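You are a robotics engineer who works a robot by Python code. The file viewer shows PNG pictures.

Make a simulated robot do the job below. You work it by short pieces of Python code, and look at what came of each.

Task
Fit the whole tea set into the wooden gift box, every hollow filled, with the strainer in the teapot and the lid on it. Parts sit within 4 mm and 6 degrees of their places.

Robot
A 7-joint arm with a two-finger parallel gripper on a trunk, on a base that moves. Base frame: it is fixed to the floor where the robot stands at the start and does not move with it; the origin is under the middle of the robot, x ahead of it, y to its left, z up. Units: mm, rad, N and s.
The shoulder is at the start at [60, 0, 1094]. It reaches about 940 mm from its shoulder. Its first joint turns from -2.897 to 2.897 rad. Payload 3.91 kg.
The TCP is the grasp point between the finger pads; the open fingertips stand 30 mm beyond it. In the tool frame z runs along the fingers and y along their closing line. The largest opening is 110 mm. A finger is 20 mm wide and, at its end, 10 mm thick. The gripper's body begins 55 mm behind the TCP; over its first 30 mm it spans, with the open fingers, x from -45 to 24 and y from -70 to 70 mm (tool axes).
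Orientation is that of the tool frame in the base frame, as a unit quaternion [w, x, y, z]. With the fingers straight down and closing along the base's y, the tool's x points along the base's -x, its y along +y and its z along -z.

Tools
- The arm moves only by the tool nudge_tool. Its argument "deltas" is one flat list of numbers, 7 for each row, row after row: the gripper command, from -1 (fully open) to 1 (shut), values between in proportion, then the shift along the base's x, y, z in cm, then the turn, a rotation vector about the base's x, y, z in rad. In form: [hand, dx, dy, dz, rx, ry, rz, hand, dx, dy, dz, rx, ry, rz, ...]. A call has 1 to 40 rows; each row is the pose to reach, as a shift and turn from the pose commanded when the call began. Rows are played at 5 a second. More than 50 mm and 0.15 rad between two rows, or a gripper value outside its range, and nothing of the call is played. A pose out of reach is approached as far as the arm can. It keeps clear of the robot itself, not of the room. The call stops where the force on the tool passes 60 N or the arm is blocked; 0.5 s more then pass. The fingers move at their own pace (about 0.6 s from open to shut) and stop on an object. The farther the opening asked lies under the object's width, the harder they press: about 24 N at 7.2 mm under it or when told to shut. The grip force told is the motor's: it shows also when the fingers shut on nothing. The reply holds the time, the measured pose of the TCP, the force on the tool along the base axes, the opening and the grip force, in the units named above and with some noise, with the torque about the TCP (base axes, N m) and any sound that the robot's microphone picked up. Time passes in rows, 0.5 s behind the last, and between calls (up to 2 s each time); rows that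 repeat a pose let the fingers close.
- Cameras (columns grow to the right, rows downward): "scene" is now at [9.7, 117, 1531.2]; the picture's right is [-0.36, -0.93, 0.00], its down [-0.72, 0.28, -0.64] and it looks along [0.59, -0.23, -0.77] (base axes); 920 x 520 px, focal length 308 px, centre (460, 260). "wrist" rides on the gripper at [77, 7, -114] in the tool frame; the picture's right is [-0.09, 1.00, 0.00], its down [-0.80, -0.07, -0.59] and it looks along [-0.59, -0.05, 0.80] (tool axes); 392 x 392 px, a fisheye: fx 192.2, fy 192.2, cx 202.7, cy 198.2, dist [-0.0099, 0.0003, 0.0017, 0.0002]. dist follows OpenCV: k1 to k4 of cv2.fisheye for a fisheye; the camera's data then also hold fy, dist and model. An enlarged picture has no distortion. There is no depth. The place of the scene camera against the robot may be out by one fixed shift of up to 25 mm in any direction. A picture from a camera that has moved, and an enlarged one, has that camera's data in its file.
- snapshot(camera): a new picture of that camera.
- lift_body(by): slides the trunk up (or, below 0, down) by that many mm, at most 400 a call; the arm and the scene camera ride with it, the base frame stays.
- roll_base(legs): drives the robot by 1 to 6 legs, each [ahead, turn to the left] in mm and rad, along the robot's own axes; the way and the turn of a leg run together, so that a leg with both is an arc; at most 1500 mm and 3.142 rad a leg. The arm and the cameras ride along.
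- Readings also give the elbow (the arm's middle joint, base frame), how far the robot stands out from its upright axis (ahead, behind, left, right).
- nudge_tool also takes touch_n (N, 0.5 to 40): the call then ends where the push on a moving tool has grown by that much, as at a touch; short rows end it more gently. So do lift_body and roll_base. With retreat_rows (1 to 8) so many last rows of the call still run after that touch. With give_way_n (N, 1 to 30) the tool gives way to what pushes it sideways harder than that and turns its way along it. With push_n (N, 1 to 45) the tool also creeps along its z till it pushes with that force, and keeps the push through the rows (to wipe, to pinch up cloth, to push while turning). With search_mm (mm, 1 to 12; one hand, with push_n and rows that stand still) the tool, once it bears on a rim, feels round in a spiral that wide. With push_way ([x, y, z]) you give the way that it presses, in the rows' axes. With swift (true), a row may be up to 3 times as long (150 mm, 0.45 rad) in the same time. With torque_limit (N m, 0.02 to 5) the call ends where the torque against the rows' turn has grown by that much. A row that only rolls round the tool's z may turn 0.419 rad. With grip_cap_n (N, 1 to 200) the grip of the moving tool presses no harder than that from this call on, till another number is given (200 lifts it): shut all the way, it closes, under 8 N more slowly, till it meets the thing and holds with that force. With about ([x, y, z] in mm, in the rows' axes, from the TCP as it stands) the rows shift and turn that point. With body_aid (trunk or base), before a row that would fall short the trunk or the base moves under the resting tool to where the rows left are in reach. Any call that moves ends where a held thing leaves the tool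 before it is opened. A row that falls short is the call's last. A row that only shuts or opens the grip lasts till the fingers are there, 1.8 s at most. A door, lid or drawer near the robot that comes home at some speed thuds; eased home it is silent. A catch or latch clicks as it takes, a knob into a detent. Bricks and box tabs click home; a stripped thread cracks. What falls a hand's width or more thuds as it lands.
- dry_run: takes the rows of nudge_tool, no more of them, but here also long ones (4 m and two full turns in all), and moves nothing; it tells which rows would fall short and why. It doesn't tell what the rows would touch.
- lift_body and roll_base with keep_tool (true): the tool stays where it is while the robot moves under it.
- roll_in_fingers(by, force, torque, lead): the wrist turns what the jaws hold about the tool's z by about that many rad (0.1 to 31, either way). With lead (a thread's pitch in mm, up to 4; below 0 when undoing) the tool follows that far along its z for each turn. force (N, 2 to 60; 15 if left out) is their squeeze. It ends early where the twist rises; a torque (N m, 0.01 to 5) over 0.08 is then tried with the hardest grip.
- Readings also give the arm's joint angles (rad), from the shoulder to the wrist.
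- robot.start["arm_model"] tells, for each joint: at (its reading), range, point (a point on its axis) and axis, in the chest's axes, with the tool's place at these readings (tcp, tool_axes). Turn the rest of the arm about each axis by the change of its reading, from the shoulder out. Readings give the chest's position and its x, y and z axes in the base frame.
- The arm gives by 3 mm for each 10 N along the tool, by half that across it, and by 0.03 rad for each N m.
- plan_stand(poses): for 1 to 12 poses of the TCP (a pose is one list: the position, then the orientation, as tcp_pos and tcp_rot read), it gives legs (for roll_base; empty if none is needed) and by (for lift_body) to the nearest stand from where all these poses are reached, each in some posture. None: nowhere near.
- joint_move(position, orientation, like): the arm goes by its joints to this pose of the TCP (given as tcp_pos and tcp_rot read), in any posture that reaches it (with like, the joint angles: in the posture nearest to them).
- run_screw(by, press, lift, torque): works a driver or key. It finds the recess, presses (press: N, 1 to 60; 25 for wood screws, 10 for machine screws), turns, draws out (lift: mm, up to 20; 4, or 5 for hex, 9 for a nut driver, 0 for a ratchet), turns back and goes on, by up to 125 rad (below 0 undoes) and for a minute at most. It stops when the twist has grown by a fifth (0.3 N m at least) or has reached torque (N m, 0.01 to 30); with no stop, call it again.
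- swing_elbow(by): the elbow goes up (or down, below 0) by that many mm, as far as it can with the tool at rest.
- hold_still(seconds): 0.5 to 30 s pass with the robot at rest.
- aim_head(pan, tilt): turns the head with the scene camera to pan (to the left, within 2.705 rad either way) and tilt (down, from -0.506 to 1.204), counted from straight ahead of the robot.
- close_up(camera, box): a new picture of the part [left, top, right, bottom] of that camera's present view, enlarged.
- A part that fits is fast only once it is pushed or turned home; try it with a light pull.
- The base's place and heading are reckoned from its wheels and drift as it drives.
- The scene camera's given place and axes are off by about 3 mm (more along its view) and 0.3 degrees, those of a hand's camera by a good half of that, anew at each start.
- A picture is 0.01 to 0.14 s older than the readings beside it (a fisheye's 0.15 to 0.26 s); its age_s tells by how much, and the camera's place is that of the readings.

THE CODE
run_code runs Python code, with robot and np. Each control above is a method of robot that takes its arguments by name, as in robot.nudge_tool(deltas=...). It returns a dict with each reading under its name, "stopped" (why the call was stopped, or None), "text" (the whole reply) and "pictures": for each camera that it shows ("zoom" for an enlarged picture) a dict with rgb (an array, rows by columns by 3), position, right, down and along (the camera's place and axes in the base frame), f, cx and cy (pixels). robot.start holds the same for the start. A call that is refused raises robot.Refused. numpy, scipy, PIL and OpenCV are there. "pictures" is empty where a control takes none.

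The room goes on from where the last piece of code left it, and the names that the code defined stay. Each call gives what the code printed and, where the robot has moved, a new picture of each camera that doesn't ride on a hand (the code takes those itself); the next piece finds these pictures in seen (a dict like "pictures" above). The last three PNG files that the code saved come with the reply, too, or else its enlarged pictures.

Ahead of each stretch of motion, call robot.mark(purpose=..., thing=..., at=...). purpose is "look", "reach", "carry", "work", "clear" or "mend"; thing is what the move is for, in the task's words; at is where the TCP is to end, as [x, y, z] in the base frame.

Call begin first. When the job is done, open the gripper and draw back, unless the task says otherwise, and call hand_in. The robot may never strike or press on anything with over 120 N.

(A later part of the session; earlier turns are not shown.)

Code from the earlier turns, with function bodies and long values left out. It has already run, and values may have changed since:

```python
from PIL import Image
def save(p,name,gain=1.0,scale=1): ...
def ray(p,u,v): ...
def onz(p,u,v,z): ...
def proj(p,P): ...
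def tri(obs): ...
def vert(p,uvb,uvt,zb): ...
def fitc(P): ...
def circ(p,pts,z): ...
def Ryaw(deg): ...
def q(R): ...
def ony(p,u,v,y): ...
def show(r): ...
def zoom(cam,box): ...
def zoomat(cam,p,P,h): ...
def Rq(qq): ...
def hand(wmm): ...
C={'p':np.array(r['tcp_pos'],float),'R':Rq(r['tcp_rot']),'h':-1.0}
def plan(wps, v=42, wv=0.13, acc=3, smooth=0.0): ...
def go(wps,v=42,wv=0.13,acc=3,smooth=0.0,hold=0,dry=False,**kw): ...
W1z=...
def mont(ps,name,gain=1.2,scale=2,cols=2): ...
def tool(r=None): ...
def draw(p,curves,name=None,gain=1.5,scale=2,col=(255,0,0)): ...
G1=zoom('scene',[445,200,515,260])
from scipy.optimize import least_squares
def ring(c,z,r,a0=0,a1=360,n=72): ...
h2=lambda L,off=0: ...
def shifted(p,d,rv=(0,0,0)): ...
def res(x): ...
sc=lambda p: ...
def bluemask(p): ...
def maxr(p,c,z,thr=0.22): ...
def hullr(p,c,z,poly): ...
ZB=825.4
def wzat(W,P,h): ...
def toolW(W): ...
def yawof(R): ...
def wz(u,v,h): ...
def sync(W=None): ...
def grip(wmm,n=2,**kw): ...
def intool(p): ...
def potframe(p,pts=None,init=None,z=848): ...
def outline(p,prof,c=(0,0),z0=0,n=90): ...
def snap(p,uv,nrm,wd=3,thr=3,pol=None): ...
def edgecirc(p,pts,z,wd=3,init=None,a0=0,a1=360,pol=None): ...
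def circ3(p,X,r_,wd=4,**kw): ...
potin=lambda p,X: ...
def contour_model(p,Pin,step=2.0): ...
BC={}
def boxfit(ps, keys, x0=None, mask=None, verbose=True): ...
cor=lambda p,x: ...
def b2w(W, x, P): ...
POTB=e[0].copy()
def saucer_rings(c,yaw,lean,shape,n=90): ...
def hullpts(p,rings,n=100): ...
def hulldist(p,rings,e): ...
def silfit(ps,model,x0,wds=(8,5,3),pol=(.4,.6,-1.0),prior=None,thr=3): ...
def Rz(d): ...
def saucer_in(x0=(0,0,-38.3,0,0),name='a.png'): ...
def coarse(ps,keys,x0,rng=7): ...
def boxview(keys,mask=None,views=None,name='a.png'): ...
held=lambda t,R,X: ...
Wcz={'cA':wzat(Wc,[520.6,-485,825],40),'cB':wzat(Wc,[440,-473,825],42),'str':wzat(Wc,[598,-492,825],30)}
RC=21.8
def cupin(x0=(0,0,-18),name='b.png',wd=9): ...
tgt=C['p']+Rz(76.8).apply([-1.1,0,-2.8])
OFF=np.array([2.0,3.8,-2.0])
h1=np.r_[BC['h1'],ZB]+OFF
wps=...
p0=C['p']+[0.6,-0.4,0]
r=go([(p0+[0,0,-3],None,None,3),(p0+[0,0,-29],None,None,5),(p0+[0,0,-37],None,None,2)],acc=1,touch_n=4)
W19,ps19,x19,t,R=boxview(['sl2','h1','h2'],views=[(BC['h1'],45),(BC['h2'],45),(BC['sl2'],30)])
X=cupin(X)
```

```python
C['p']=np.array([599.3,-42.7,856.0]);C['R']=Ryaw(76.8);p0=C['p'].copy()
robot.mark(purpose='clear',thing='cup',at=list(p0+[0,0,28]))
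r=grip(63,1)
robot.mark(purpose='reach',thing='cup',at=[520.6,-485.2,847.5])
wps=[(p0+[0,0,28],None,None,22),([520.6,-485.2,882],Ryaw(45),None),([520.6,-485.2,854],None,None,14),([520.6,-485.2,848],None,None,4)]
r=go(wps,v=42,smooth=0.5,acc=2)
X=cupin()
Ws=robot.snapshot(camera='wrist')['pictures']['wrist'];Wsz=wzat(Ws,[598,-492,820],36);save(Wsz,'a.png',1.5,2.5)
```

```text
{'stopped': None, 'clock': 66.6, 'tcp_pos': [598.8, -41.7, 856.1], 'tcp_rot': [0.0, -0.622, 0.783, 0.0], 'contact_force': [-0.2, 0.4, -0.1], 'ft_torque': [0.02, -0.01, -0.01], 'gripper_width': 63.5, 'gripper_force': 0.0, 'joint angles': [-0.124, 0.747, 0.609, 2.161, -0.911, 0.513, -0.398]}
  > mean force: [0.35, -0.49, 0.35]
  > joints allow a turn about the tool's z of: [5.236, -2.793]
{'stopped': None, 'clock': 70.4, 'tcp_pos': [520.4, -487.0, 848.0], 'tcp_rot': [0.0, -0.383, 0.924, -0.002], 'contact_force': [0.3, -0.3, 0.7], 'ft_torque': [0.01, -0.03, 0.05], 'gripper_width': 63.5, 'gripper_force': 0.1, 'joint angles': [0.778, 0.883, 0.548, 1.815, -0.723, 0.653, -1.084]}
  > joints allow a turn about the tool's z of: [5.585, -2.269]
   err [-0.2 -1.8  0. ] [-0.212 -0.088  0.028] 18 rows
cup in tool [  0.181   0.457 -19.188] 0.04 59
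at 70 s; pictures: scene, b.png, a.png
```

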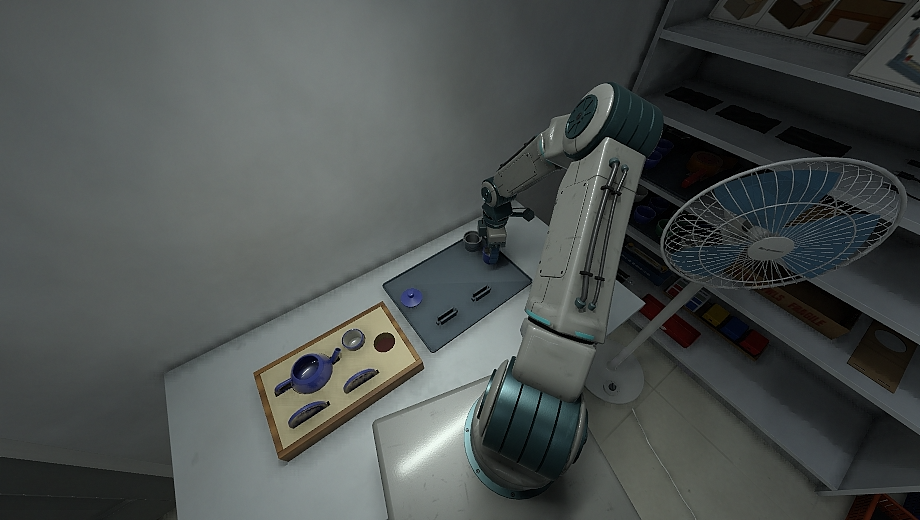

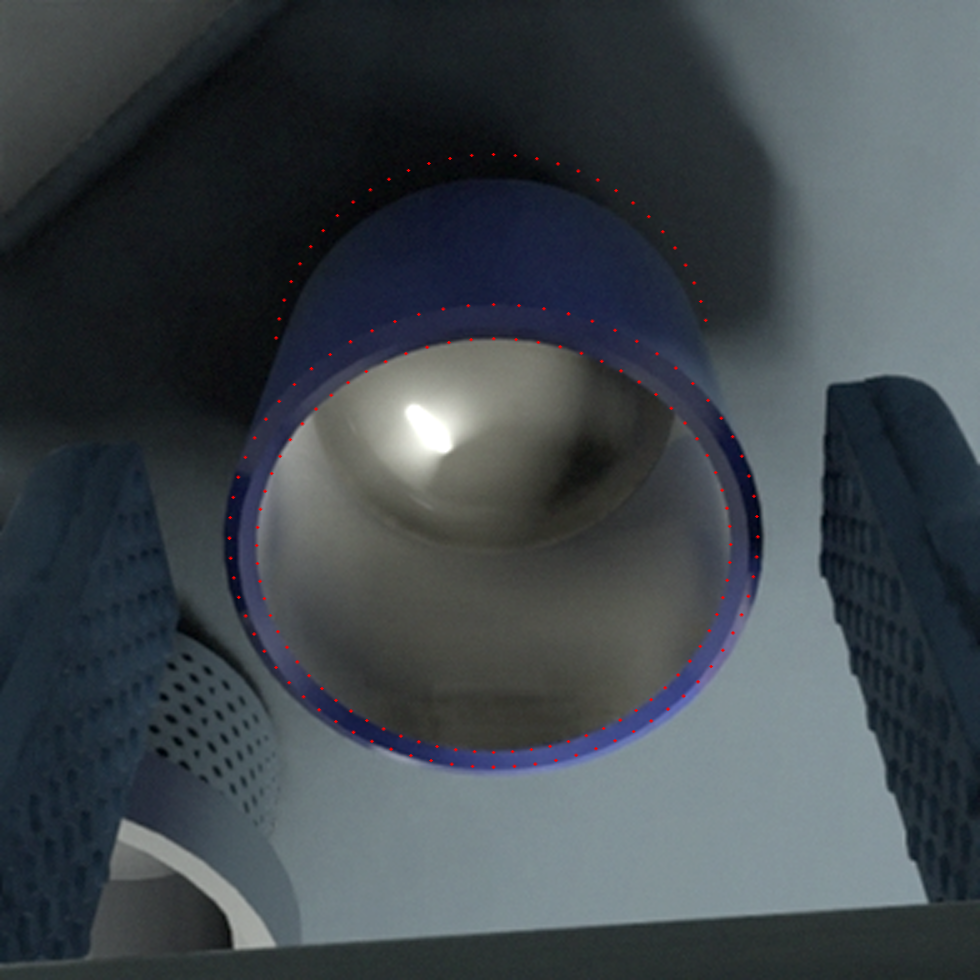

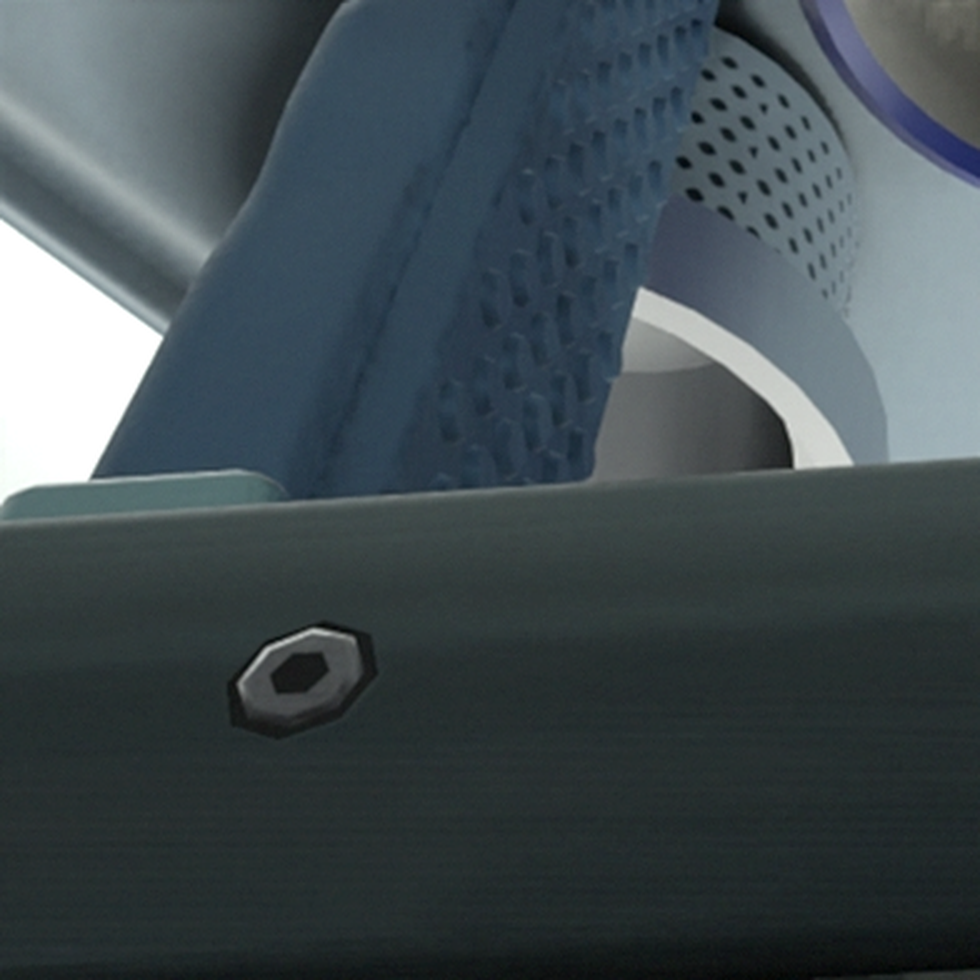

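```python
tgt=C['p']+Rz(45).apply([0.3,0.4,-0.6])
r=go([(tgt,None,hand(55),1),(None,None,hand(36))],acc=1,hold=1)
assert 44<r['gripper_width']<52 and r['gripper_force']>20
X=cupin((0,0,-18))
OFF=np.array([2.2,3.2,-2.0])
h2_=np.r_[BC['h2'],ZB]+OFF
robot.mark(purpose='carry',thing='cup',at=list(h2_+[0,0,33]))
wps=[(tgt+[0,0,15],None,None,12),(tgt+[0,35,55],None,None,28),(h2_+[-3,-14,80],None,None),(h2_+[0,0,73],None,None,12),(h2_+[0,0,66],None,None,4)]
r=go(wps,v=40,smooth=0.5,acc=2)
W20,ps20,x20,t,R=boxview(['h1','h2','sl2'],views=[(BC['h2'],45),(BC['h2']+[-12,-12],35),(BC['sl2']+[-5,-25],35)])
X=cupin(X)
for dz in(0,-44):print(held(t,R,X+[0,0,dz])-np.r_[BC['h2'],ZB])
```

```text
{'stopped': None, 'clock': 72.0, 'tcp_pos': [521.0, -485.7, 847.1], 'tcp_rot': [0.0, -0.383, 0.924, -0.002], 'contact_force': [0.6, 0.4, 0.4], 'ft_torque': [0.02, -0.02, 0.02], 'gripper_width': 48.1, 'gripper_force': 24.7, 'joint angles': [0.777, 0.881, 0.546, 1.817, -0.723, 0.649, -1.08]}
  > mean force: [0.38, -0.03, 0.85]
  > joints allow a turn about the tool's z of: [5.585, -2.269]
   err [ 0.471 -0.995 -0.3  ] [-0.212 -0.088  0.028] 4 rows
cup in tool [ -0.872   0.039 -16.889] 0.04 56
{'stopped': None, 'clock': 75.6, 'tcp_pos': [543.5, -89.1, 889.6], 'tcp_rot': [-0.001, -0.382, 0.924, 0.001], 'contact_force': [0.3, -1.0, -0.9], 'ft_torque': [0.0, 0.0, 0.03], 'gripper_width': 48.1, 'gripper_force': 24.4, 'joint angles': [-0.049, 0.543, 0.539, 2.356, -0.728, 0.405, -0.077]}
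  > joints allow a turn about the tool's z of: [4.887, -3.491]
   err [ 0.767 -1.384  0.2  ] [ 0.062  0.15  -0.078] 17 rows
boxfit [-2.237 -2.536  2.388] -0.06 n 265 med px 0.2
tool in box frame [542.042 -91.616 893.185] yaw 45.04 z axis [-0.     0.004 -1.   ]
cup in tool [ -0.82    0.038 -16.958] 0.03 70
[ 0.897 -1.18  50.825]
[ 0.881 -0.989  6.825]
at 76 s; pictures: scene, a.png, b.png
```

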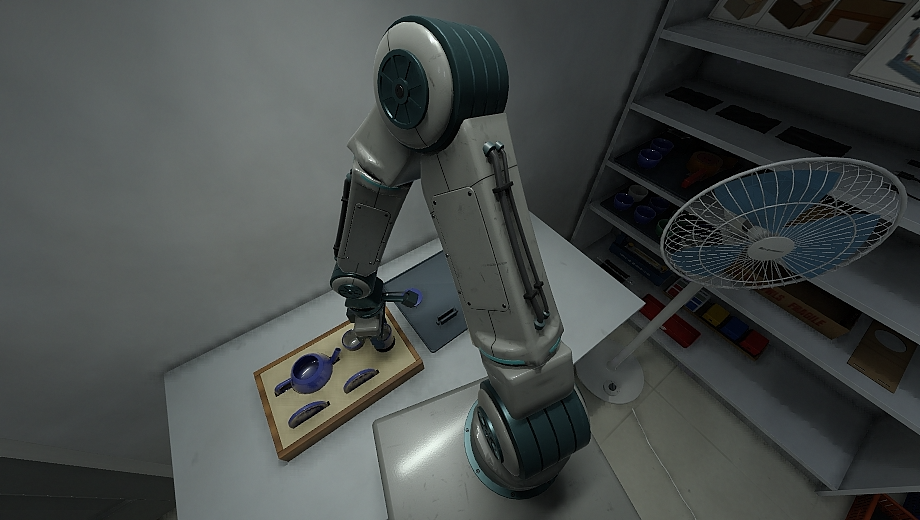

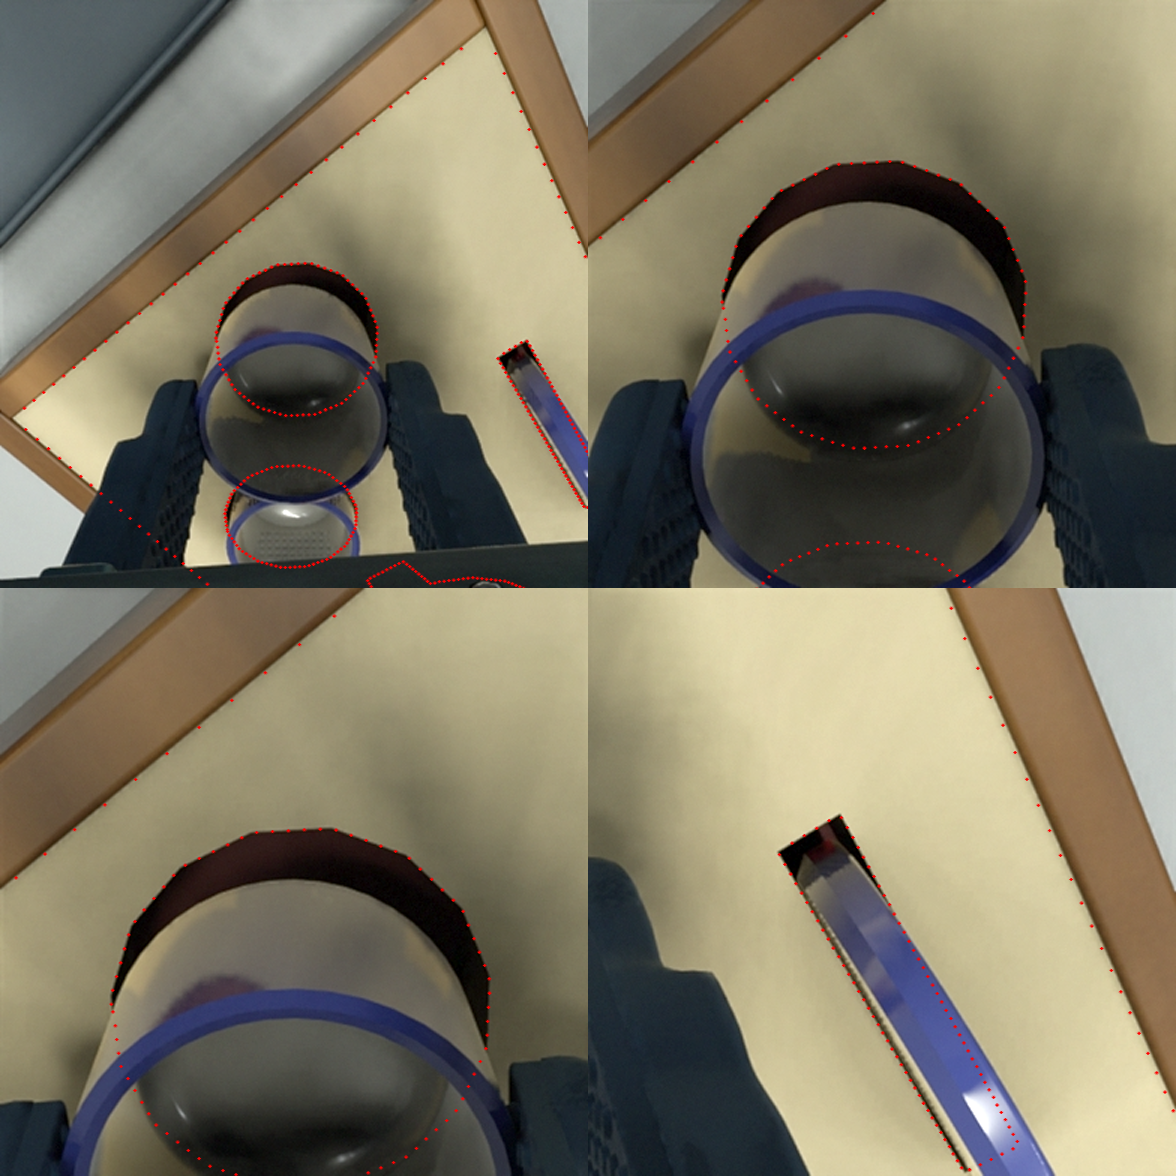

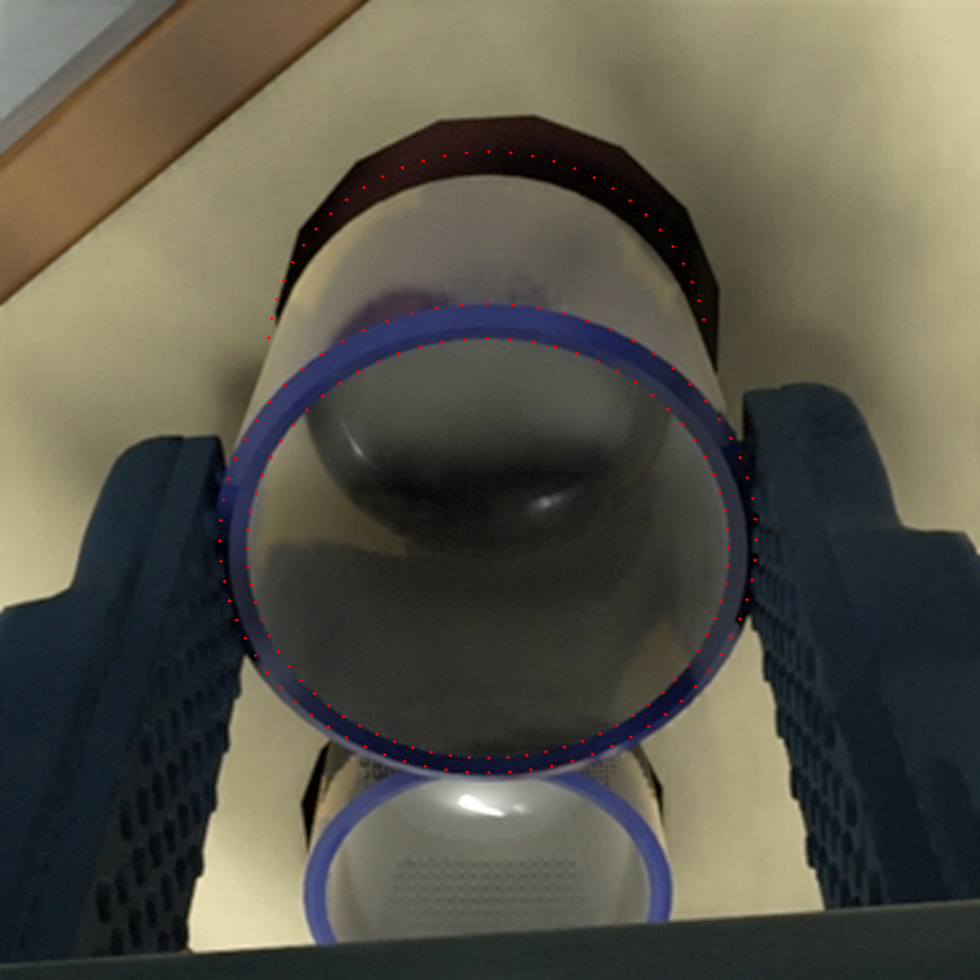

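```python
p0=C['p']+[-1.1,0.4,0]
r=go([(p0+[0,0,-3],None,None,3),(p0+[0,0,-30],None,None,5),(p0+[0,0,-38],None,None,2)],acc=1,touch_n=4)
W21,ps21,x21,t,R=boxview(['h1','h2','sl2'],views=[(BC['h2']+[-8,-8],50),(BC['sl2']+[-5,-25],35)])
X=cupin(X)
for dz in(0,-44):print(held(t,R,X+[0,0,dz])-np.r_[BC['h2'],ZB])
print(p0)
# strainer
def fit2(obs,z0):
    def f(x):
        o=[]
        for p,e in obs:
            c,r_,sd=circ(p,e,x[2]);o+=[c[0]-x[0],c[1]-x[1],3*(r_-x[3])]
        return o
    c,r_,_=circ(*obs[0],z0);s=least_squares(f,[*c,z0,r_]);return s.x,np.round(s.fun,2)
eA=edgecirc(Wcz['cA'],[(u/1.8,v/1.8) for u,v in [(155,470),(165,438),(195,429),(290,470),(375,560),(406,635),(375,669),(280,635),(190,550)]],832,wd=2.5,pol=(.6,.6,.6))
eB=edgecirc(W1z['str'],[((u-705.6)/1.8,(v-705.6)/1.8) for u,v in [(877,1160),(895,1100),(930,1058),(1180,1050),(1220,1100),(1234,1150),(1210,1225),(910,1240)]],832,wd=2.5,pol=(.6,.6,.6))
eC=edgecirc(sc(G1),[(u/1.5,v/1.5) for u,v in [(487,480),(515,428),(560,405),(690,445),(703,480),(680,530),(600,557),(520,535)]],832,wd=2.5,pol=(.6,.6,.6))
print(eA[1:],eB[1:],eC[1:]);ST,f_=fit2([(Wcz['cA'],eA[0]),(W1z['str'],eB[0]),(sc(G1),eC[0])],832);print('strainer',ST,f_)
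strm=lambda X:[ring(X,X[2],ST[3]),ring(X,X[2],28.7),ring(X,X[2]-11,28.7),ring(X,X[2]-44,22.5)]
Image.fromarray(np.hstack([draw(Wcz['cA'],strm(ST),None,1.5,2),draw(W1z['str'],strm(ST),None,2,2)])).save('b.png')
draw(sc(G1),strm(ST),'c.png',2,1.5);
```

```text
{'stopped': "stopped in row 12: the force on the tool changed by as much as was asked; the commanded pose now lies on the row's line, as far along as the tool got", 'clock': 78.5, 'tcp_pos': [541.4, -88.6, 854.9], 'tcp_rot': [-0.001, -0.382, 0.924, 0.001], 'contact_force': [-1.0, 0.8, 0.2], 'ft_torque': [0.02, 0.03, 0.01], 'gripper_width': 48.1, 'gripper_force': 24.0, 'joint angles': [-0.168, 0.616, 0.401, 2.354, -0.831, 0.307, 0.023]}
  > joints allow a turn about the tool's z of: [4.887, -3.491]
  > stopped in row 12: the force on the tool changed by as much as was asked; the commanded pose now lies on the row's line, as far along as the tool got
   err [-0.233 -1.284  3.5  ] [ 0.062  0.15  -0.078] 12 rows
boxfit [-1.229 -2.653  1.322] 0.03 n 141 med px 0.18
tool in box frame [540.877 -90.839 857.279] yaw 45.11 z axis [-0.     0.004 -1.   ]
cup in tool [ -0.846   0.03  -16.914] 0.03 68
[-0.281 -0.438 14.963]
[ -0.301  -0.277 -29.037]
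[541.633 -87.316 889.4  ]
(array([ 595.482, -489.25 ]), np.float64(25.90137260218297), np.float64(0.05525595834573608)) (array([ 595.907, -491.063]), np.float64(26.01805101966799), np.float64(0.039030868313635385)) (array([ 596.519, -491.908]), np.float64(25.98849114897064), np.float64(0.059278915633313875))
strainer [ 595.334 -490.239  832.863   25.873] [-0.78  1.28 -0.38  0.1  -0.28  0.13  0.68 -1.    0.25]
at 78 s; pictures: scene, a.png, b.png, c.png
```

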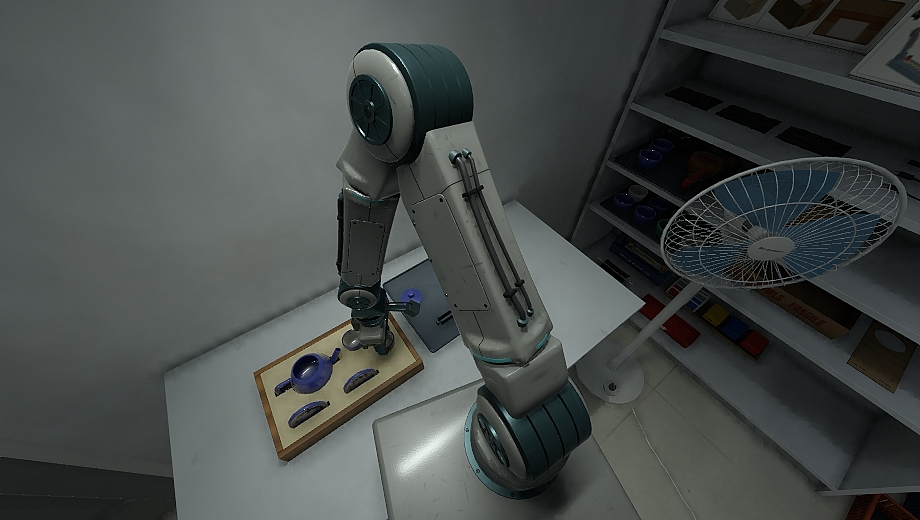

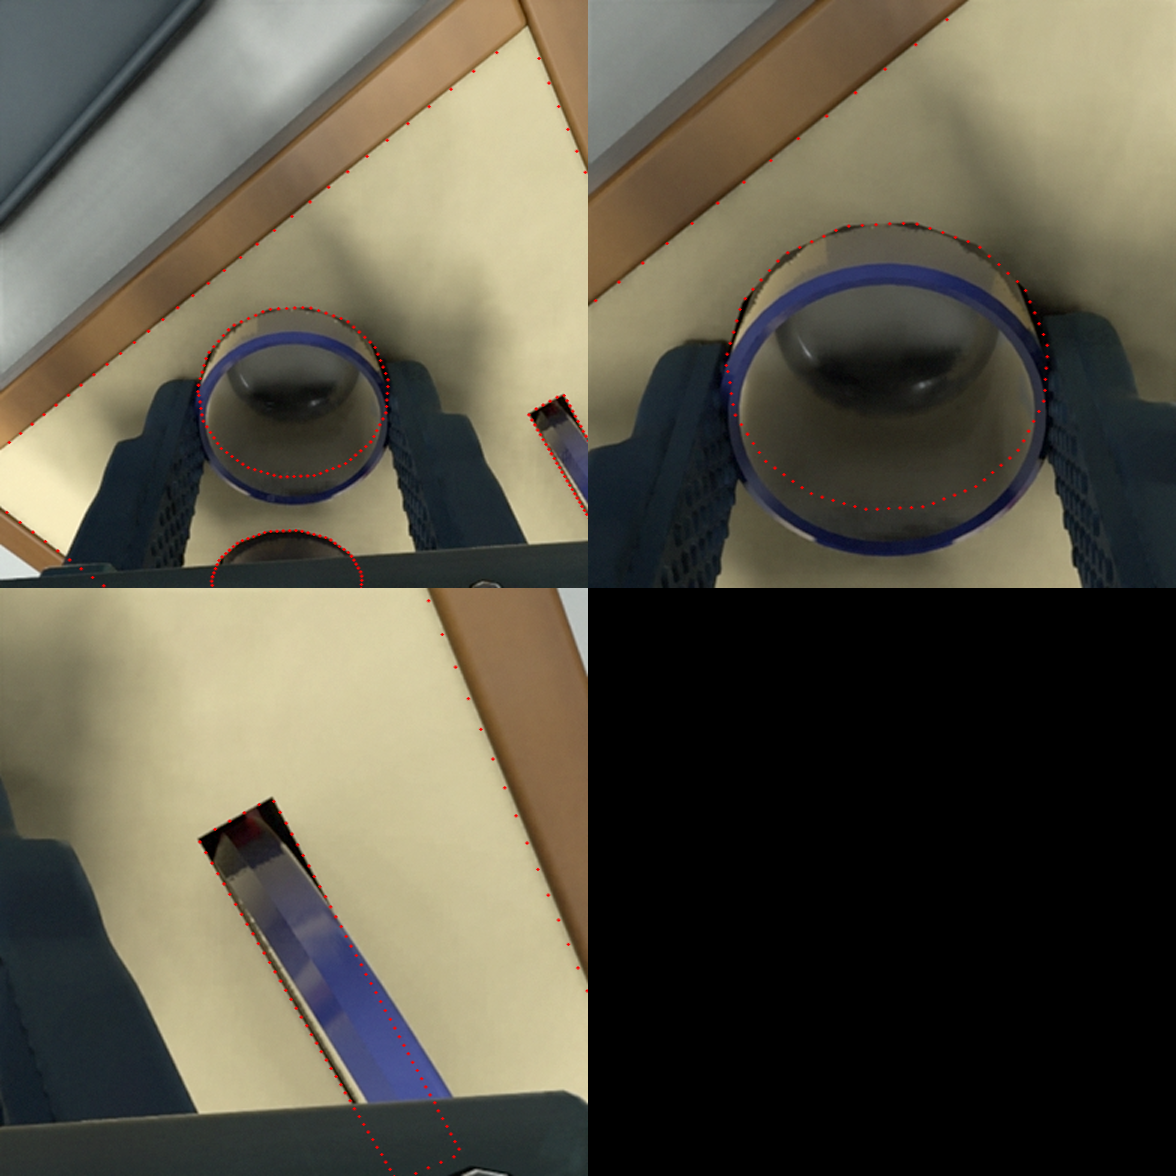

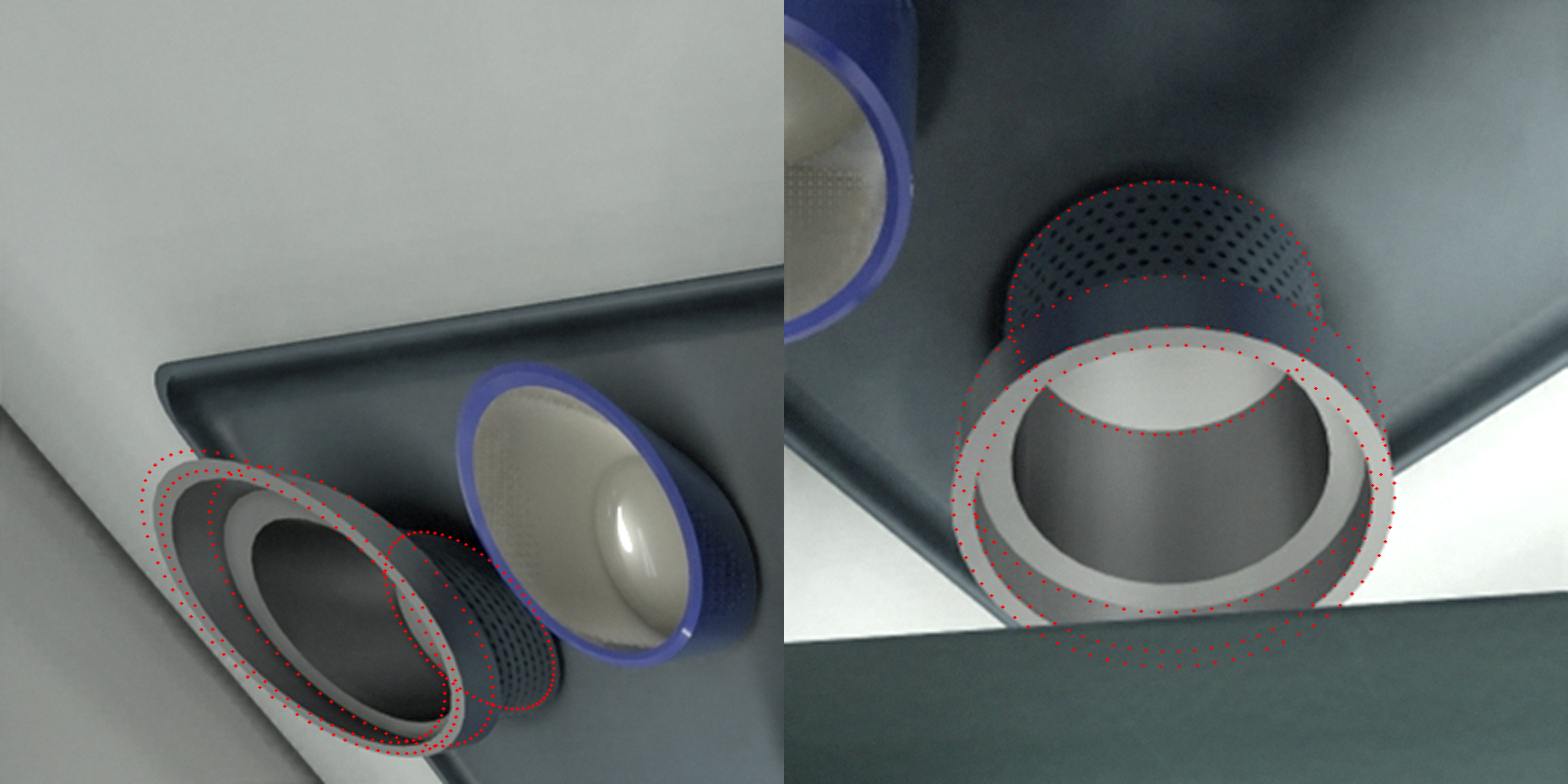

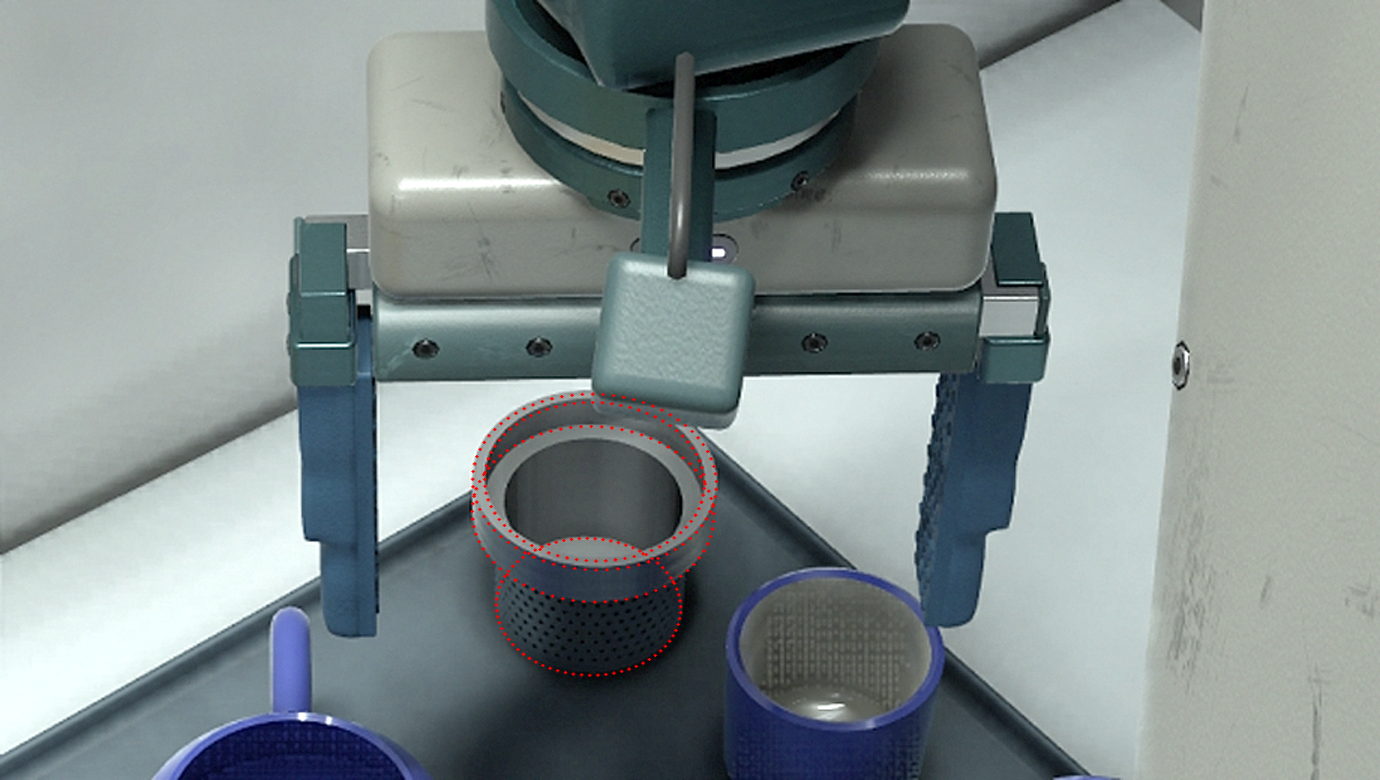

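```python
C['p']=np.array([541.7,-87.9,855.0]);C['R']=Ryaw(45);p0=C['p'].copy()
robot.mark(purpose='clear',thing='cup',at=list(p0+[0,0,28]))
r=grip(63,1)
robot.mark(purpose='reach',thing='strainer',at=[595.6,-490.3,853.5])
wps=[(p0+[0,0,28],None,None,22),([595.6,-490.3,884],None,hand(72)),([595.6,-490.3,860],None,None,14),([595.6,-490.3,854],None,None,4)]
r=go(wps,v=42,smooth=0.5,acc=2)
RST=25.95
def strin(x0=(0,0,-22),name='b.png',wd=9):
    p=intool(wz(203,170,55));X,sd,n=circ3(p,x0,RST,wd=wd,pol=(.6,.6,.6));X,sd,n=circ3(p,X,RST,wd=3,pol=(.6,.6,.6));print('strainer in tool',X,sd,n)
    draw(p,[ring(X,X[2],RST),ring(X,X[2],28.7),ring(X,X[2]-11,28.7,100,260,30),ring(X,X[2]-44.5,23.3,100,260,30)],name,1.5,2.5);return X
X=strin()
```

```text
{'stopped': None, 'clock': 78.8, 'tcp_pos': [541.4, -88.5, 854.8], 'tcp_rot': [-0.001, -0.382, 0.924, 0.001], 'contact_force': [0.9, 0.0, -0.5], 'ft_torque': [-0.02, -0.02, -0.01], 'gripper_width': 62.8, 'gripper_force': 0.1, 'joint angles': [-0.169, 0.616, 0.401, 2.354, -0.831, 0.307, 0.024]}
  > mean force: [-0.14, 0.53, -0.38]
  > joints allow a turn about the tool's z of: [4.887, -3.491]
{'stopped': None, 'clock': 82.5, 'tcp_pos': [595.2, -489.6, 855.3], 'tcp_rot': [0.001, -0.38, 0.925, 0.0], 'contact_force': [-0.2, -1.1, 0.5], 'ft_torque': [-0.02, 0.02, -0.02], 'gripper_width': 71.9, 'gripper_force': 0.0, 'joint angles': [0.667, 0.969, 0.585, 1.6, -0.691, 0.789, -1.059]}
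  > joints allow a turn about the tool's z of: [5.236, -2.269]
   err [-0.4  0.7  1.3] [ 0.044 -0.106 -0.333] 17 rows
strainer in tool [ -4.447  -0.954 -16.408] 0.13 21
at 82 s; pictures: scene, b.png
```

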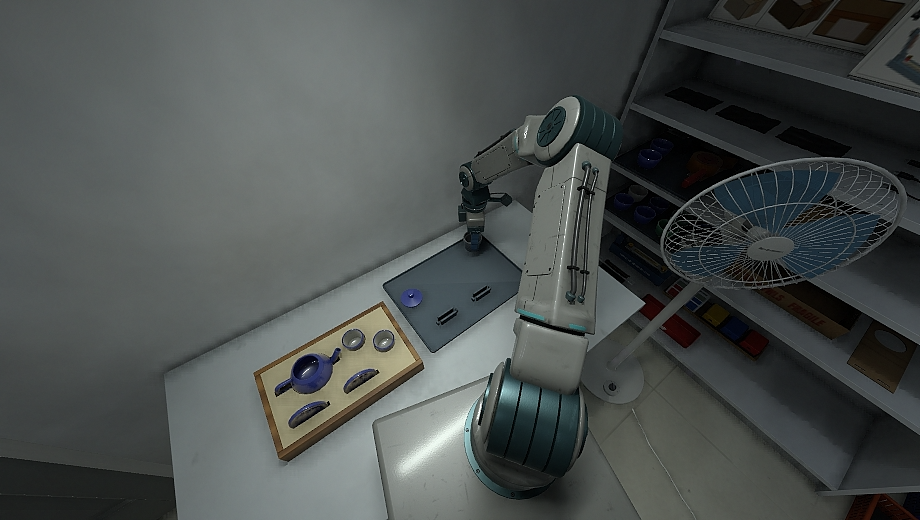

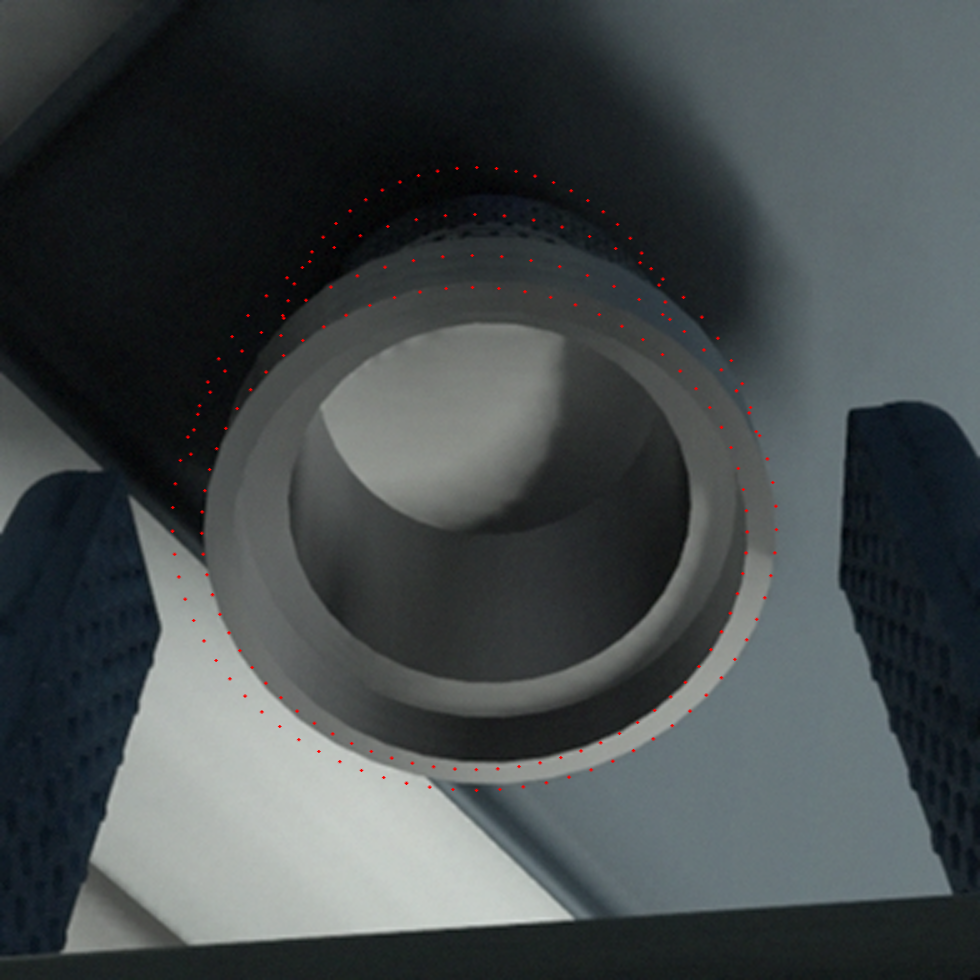

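```python
p=intool(wz(203,170,55));s25=lambda L:[(u/2.5,v/2.5) for u,v in L]
def scaleto(p,pts,r_,z=-22):
    c,rr_,sd=circ(p,pts,z);o=np.array(p['position']);return o+(np.r_[c,z]-o)*r_/rr_,sd
Xo,sd=scaleto(p,s25([(204,530),(215,600),(270,695),(360,758),(500,783),(650,740),(740,650),(776,530),(750,420),(490,280)]),28.7);print(Xo,sd)
Xi,sd=scaleto(p,s25([(235,530),(500,761),(640,715),(720,630),(746,530),(370,735)]),RST);print(Xi,sd)
e=edgecirc(p,s25([(289,505),(320,405),(400,340),(490,322),(650,405),(690,505),(640,620),(490,682),(350,635)]),-30,wd=2)
for dz in(6,8,10):print(dz,circ(p,e[0],Xo[2]-dz))
X=Xo
draw(p,[ring(X,X[2],RST),ring(X,X[2],28.7),ring(X,X[2]-11,28.7,100,260,30),ring(X,X[2]-44.5,23.3,100,260,30)],'b.png',1.5,2.5);
```

```text
[  0.09    0.094 -23.239] 0.13771541953529717
[  0.945  -0.004 -25.094] 0.1213673285362955
6 (array([-1.437,  0.238]), np.float64(20.706375271267177), np.float64(0.036205524315994116))
8 (array([-0.381,  0.148]), np.float64(20.995490964834094), np.float64(0.03671104907039701))
10 (array([0.675, 0.057]), np.float64(21.28460665840103), np.float64(0.037216573824798864))
at 82 s; pictures: b.png
```

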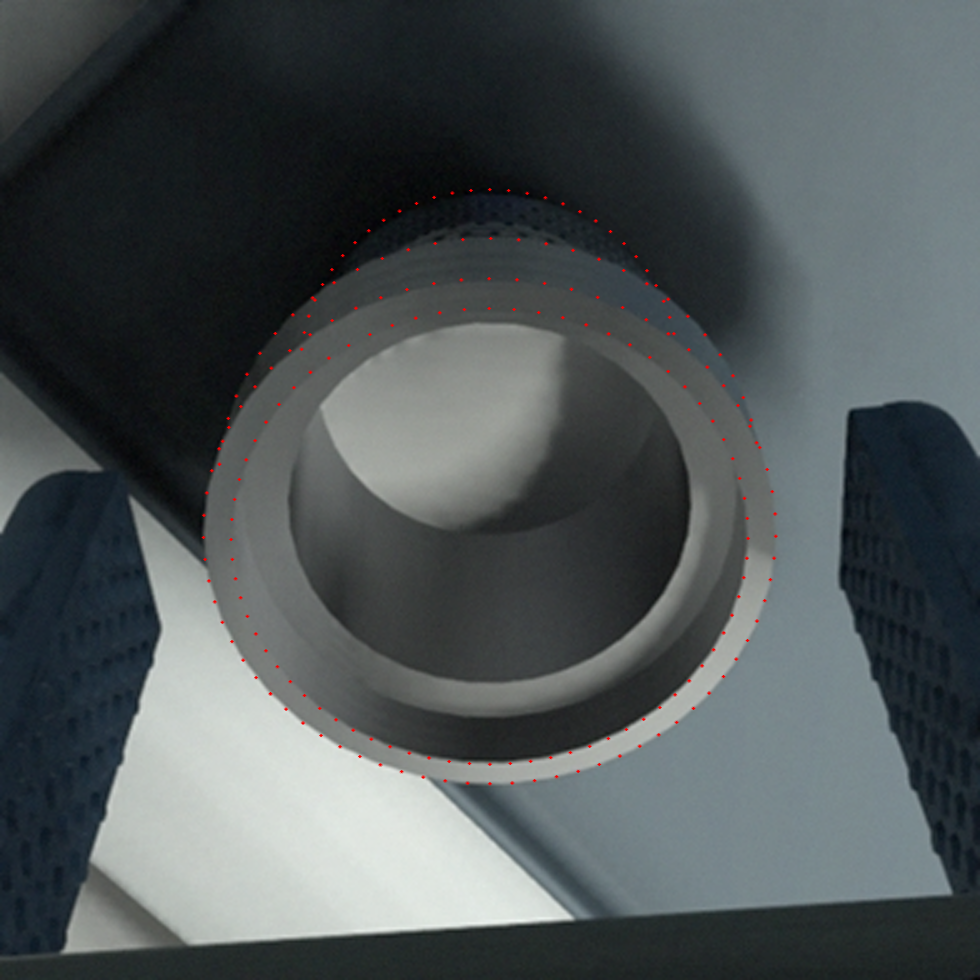

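```python
tgt=C['p']+Rz(45).apply([0.2,0,-2.0])
r=go([(tgt,None,hand(63),2),(None,None,hand(46))],acc=1,hold=1)
assert 53<r['gripper_width']<60 and r['gripper_force']>20
def strin(x0=(0,0,-21),name='b.png',wd=7):
    p=intool(wz(203,170,55));X,sd,n=circ3(p,np.array(x0)-[0,0,9],21.2,wd=wd);X,sd,n=circ3(p,X,21.2,wd=3);X=X+[0,0,9];print('strainer in tool',X,sd,n)
    draw(p,[ring(X,X[2]-9,21.2),ring(X,X[2],28.8),ring(X,X[2]-11,28.8,100,260,30),ring(X,X[2]-44.5,23,100,260,30)],name,1.5,2.5);return X
X=strin()
OFF=np.array([2.4,4.0,-2.0])
pm=POTB+OFF
robot.mark(purpose='carry',thing='strainer',at=list(pm+[0,0,32]))
wps=[(tgt+[0,0,15],None,None,12),(tgt+[1,50,60],None,None,28),([603,-150,936],None,None),(pm+[0,-14,82],None,None),(pm+[0,0,77],None,None,12),(pm+[0,0,70],None,None,4)]
r=go(wps,v=40,smooth=0.5,acc=2)
W22,ps22,x22,t,R=boxview(['pot','sl1','sl2','h1'],views=[(BC['pot']+[-20,-25],45),(BC['sl2'],35),(BC['h1'],30)])
X=strin(X)
for dz in(0,-44):print(held(t,R,X+[0,0,dz])-POTB)
g=zoom('scene',[255,325,350,405]);save(g,'c.png',1.5,1.5)
```

```text
{'stopped': None, 'clock': 83.6, 'tcp_pos': [594.4, -489.6, 853.5], 'tcp_rot': [0.002, -0.38, 0.925, 0.0], 'contact_force': [0.7, -1.2, 3.5], 'ft_torque': [-0.01, -0.03, 0.02], 'gripper_width': 56.1, 'gripper_force': 24.0, 'joint angles': [0.665, 0.97, 0.581, 1.604, -0.695, 0.78, -1.056]}
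  > mean force: [1.08, -0.76, 2.41]
  > joints allow a turn about the tool's z of: [5.236, -2.269]
   err [-1.341  0.559  1.5  ] [ 0.088 -0.212 -0.333] 4 rows
strainer in tool [ -0.305   0.027 -20.717] 0.05 68
{'stopped': None, 'clock': 88.3, 'tcp_pos': [610.7, 67.8, 926.1], 'tcp_rot': [0.001, -0.38, 0.925, 0.0], 'contact_force': [-0.4, 0.3, -0.5], 'ft_torque': [-0.03, -0.01, -0.04], 'gripper_width': 56.1, 'gripper_force': 24.0, 'joint angles': [-0.356, 0.632, 0.651, 2.033, -0.609, 0.672, 0.126]}
  > joints allow a turn about the tool's z of: [4.363, -3.665]
   err [0.799 0.562 0.226] [ 0.044 -0.106 -0.333] 22 rows
boxfit [-1.871 -3.743  2.233] -0.06 n 315 med px 0.2
tool in box frame [607.835  62.867 928.989] yaw 44.76 z axis [ 0.003  0.002 -1.   ]
strainer in tool [ -0.288   0.064 -20.59 ] 0.04 57
[ 0.147 -0.496 50.525]
[ 0.281 -0.429  6.525]
at 88 s; pictures: scene, a.png, b.png, c.png
```

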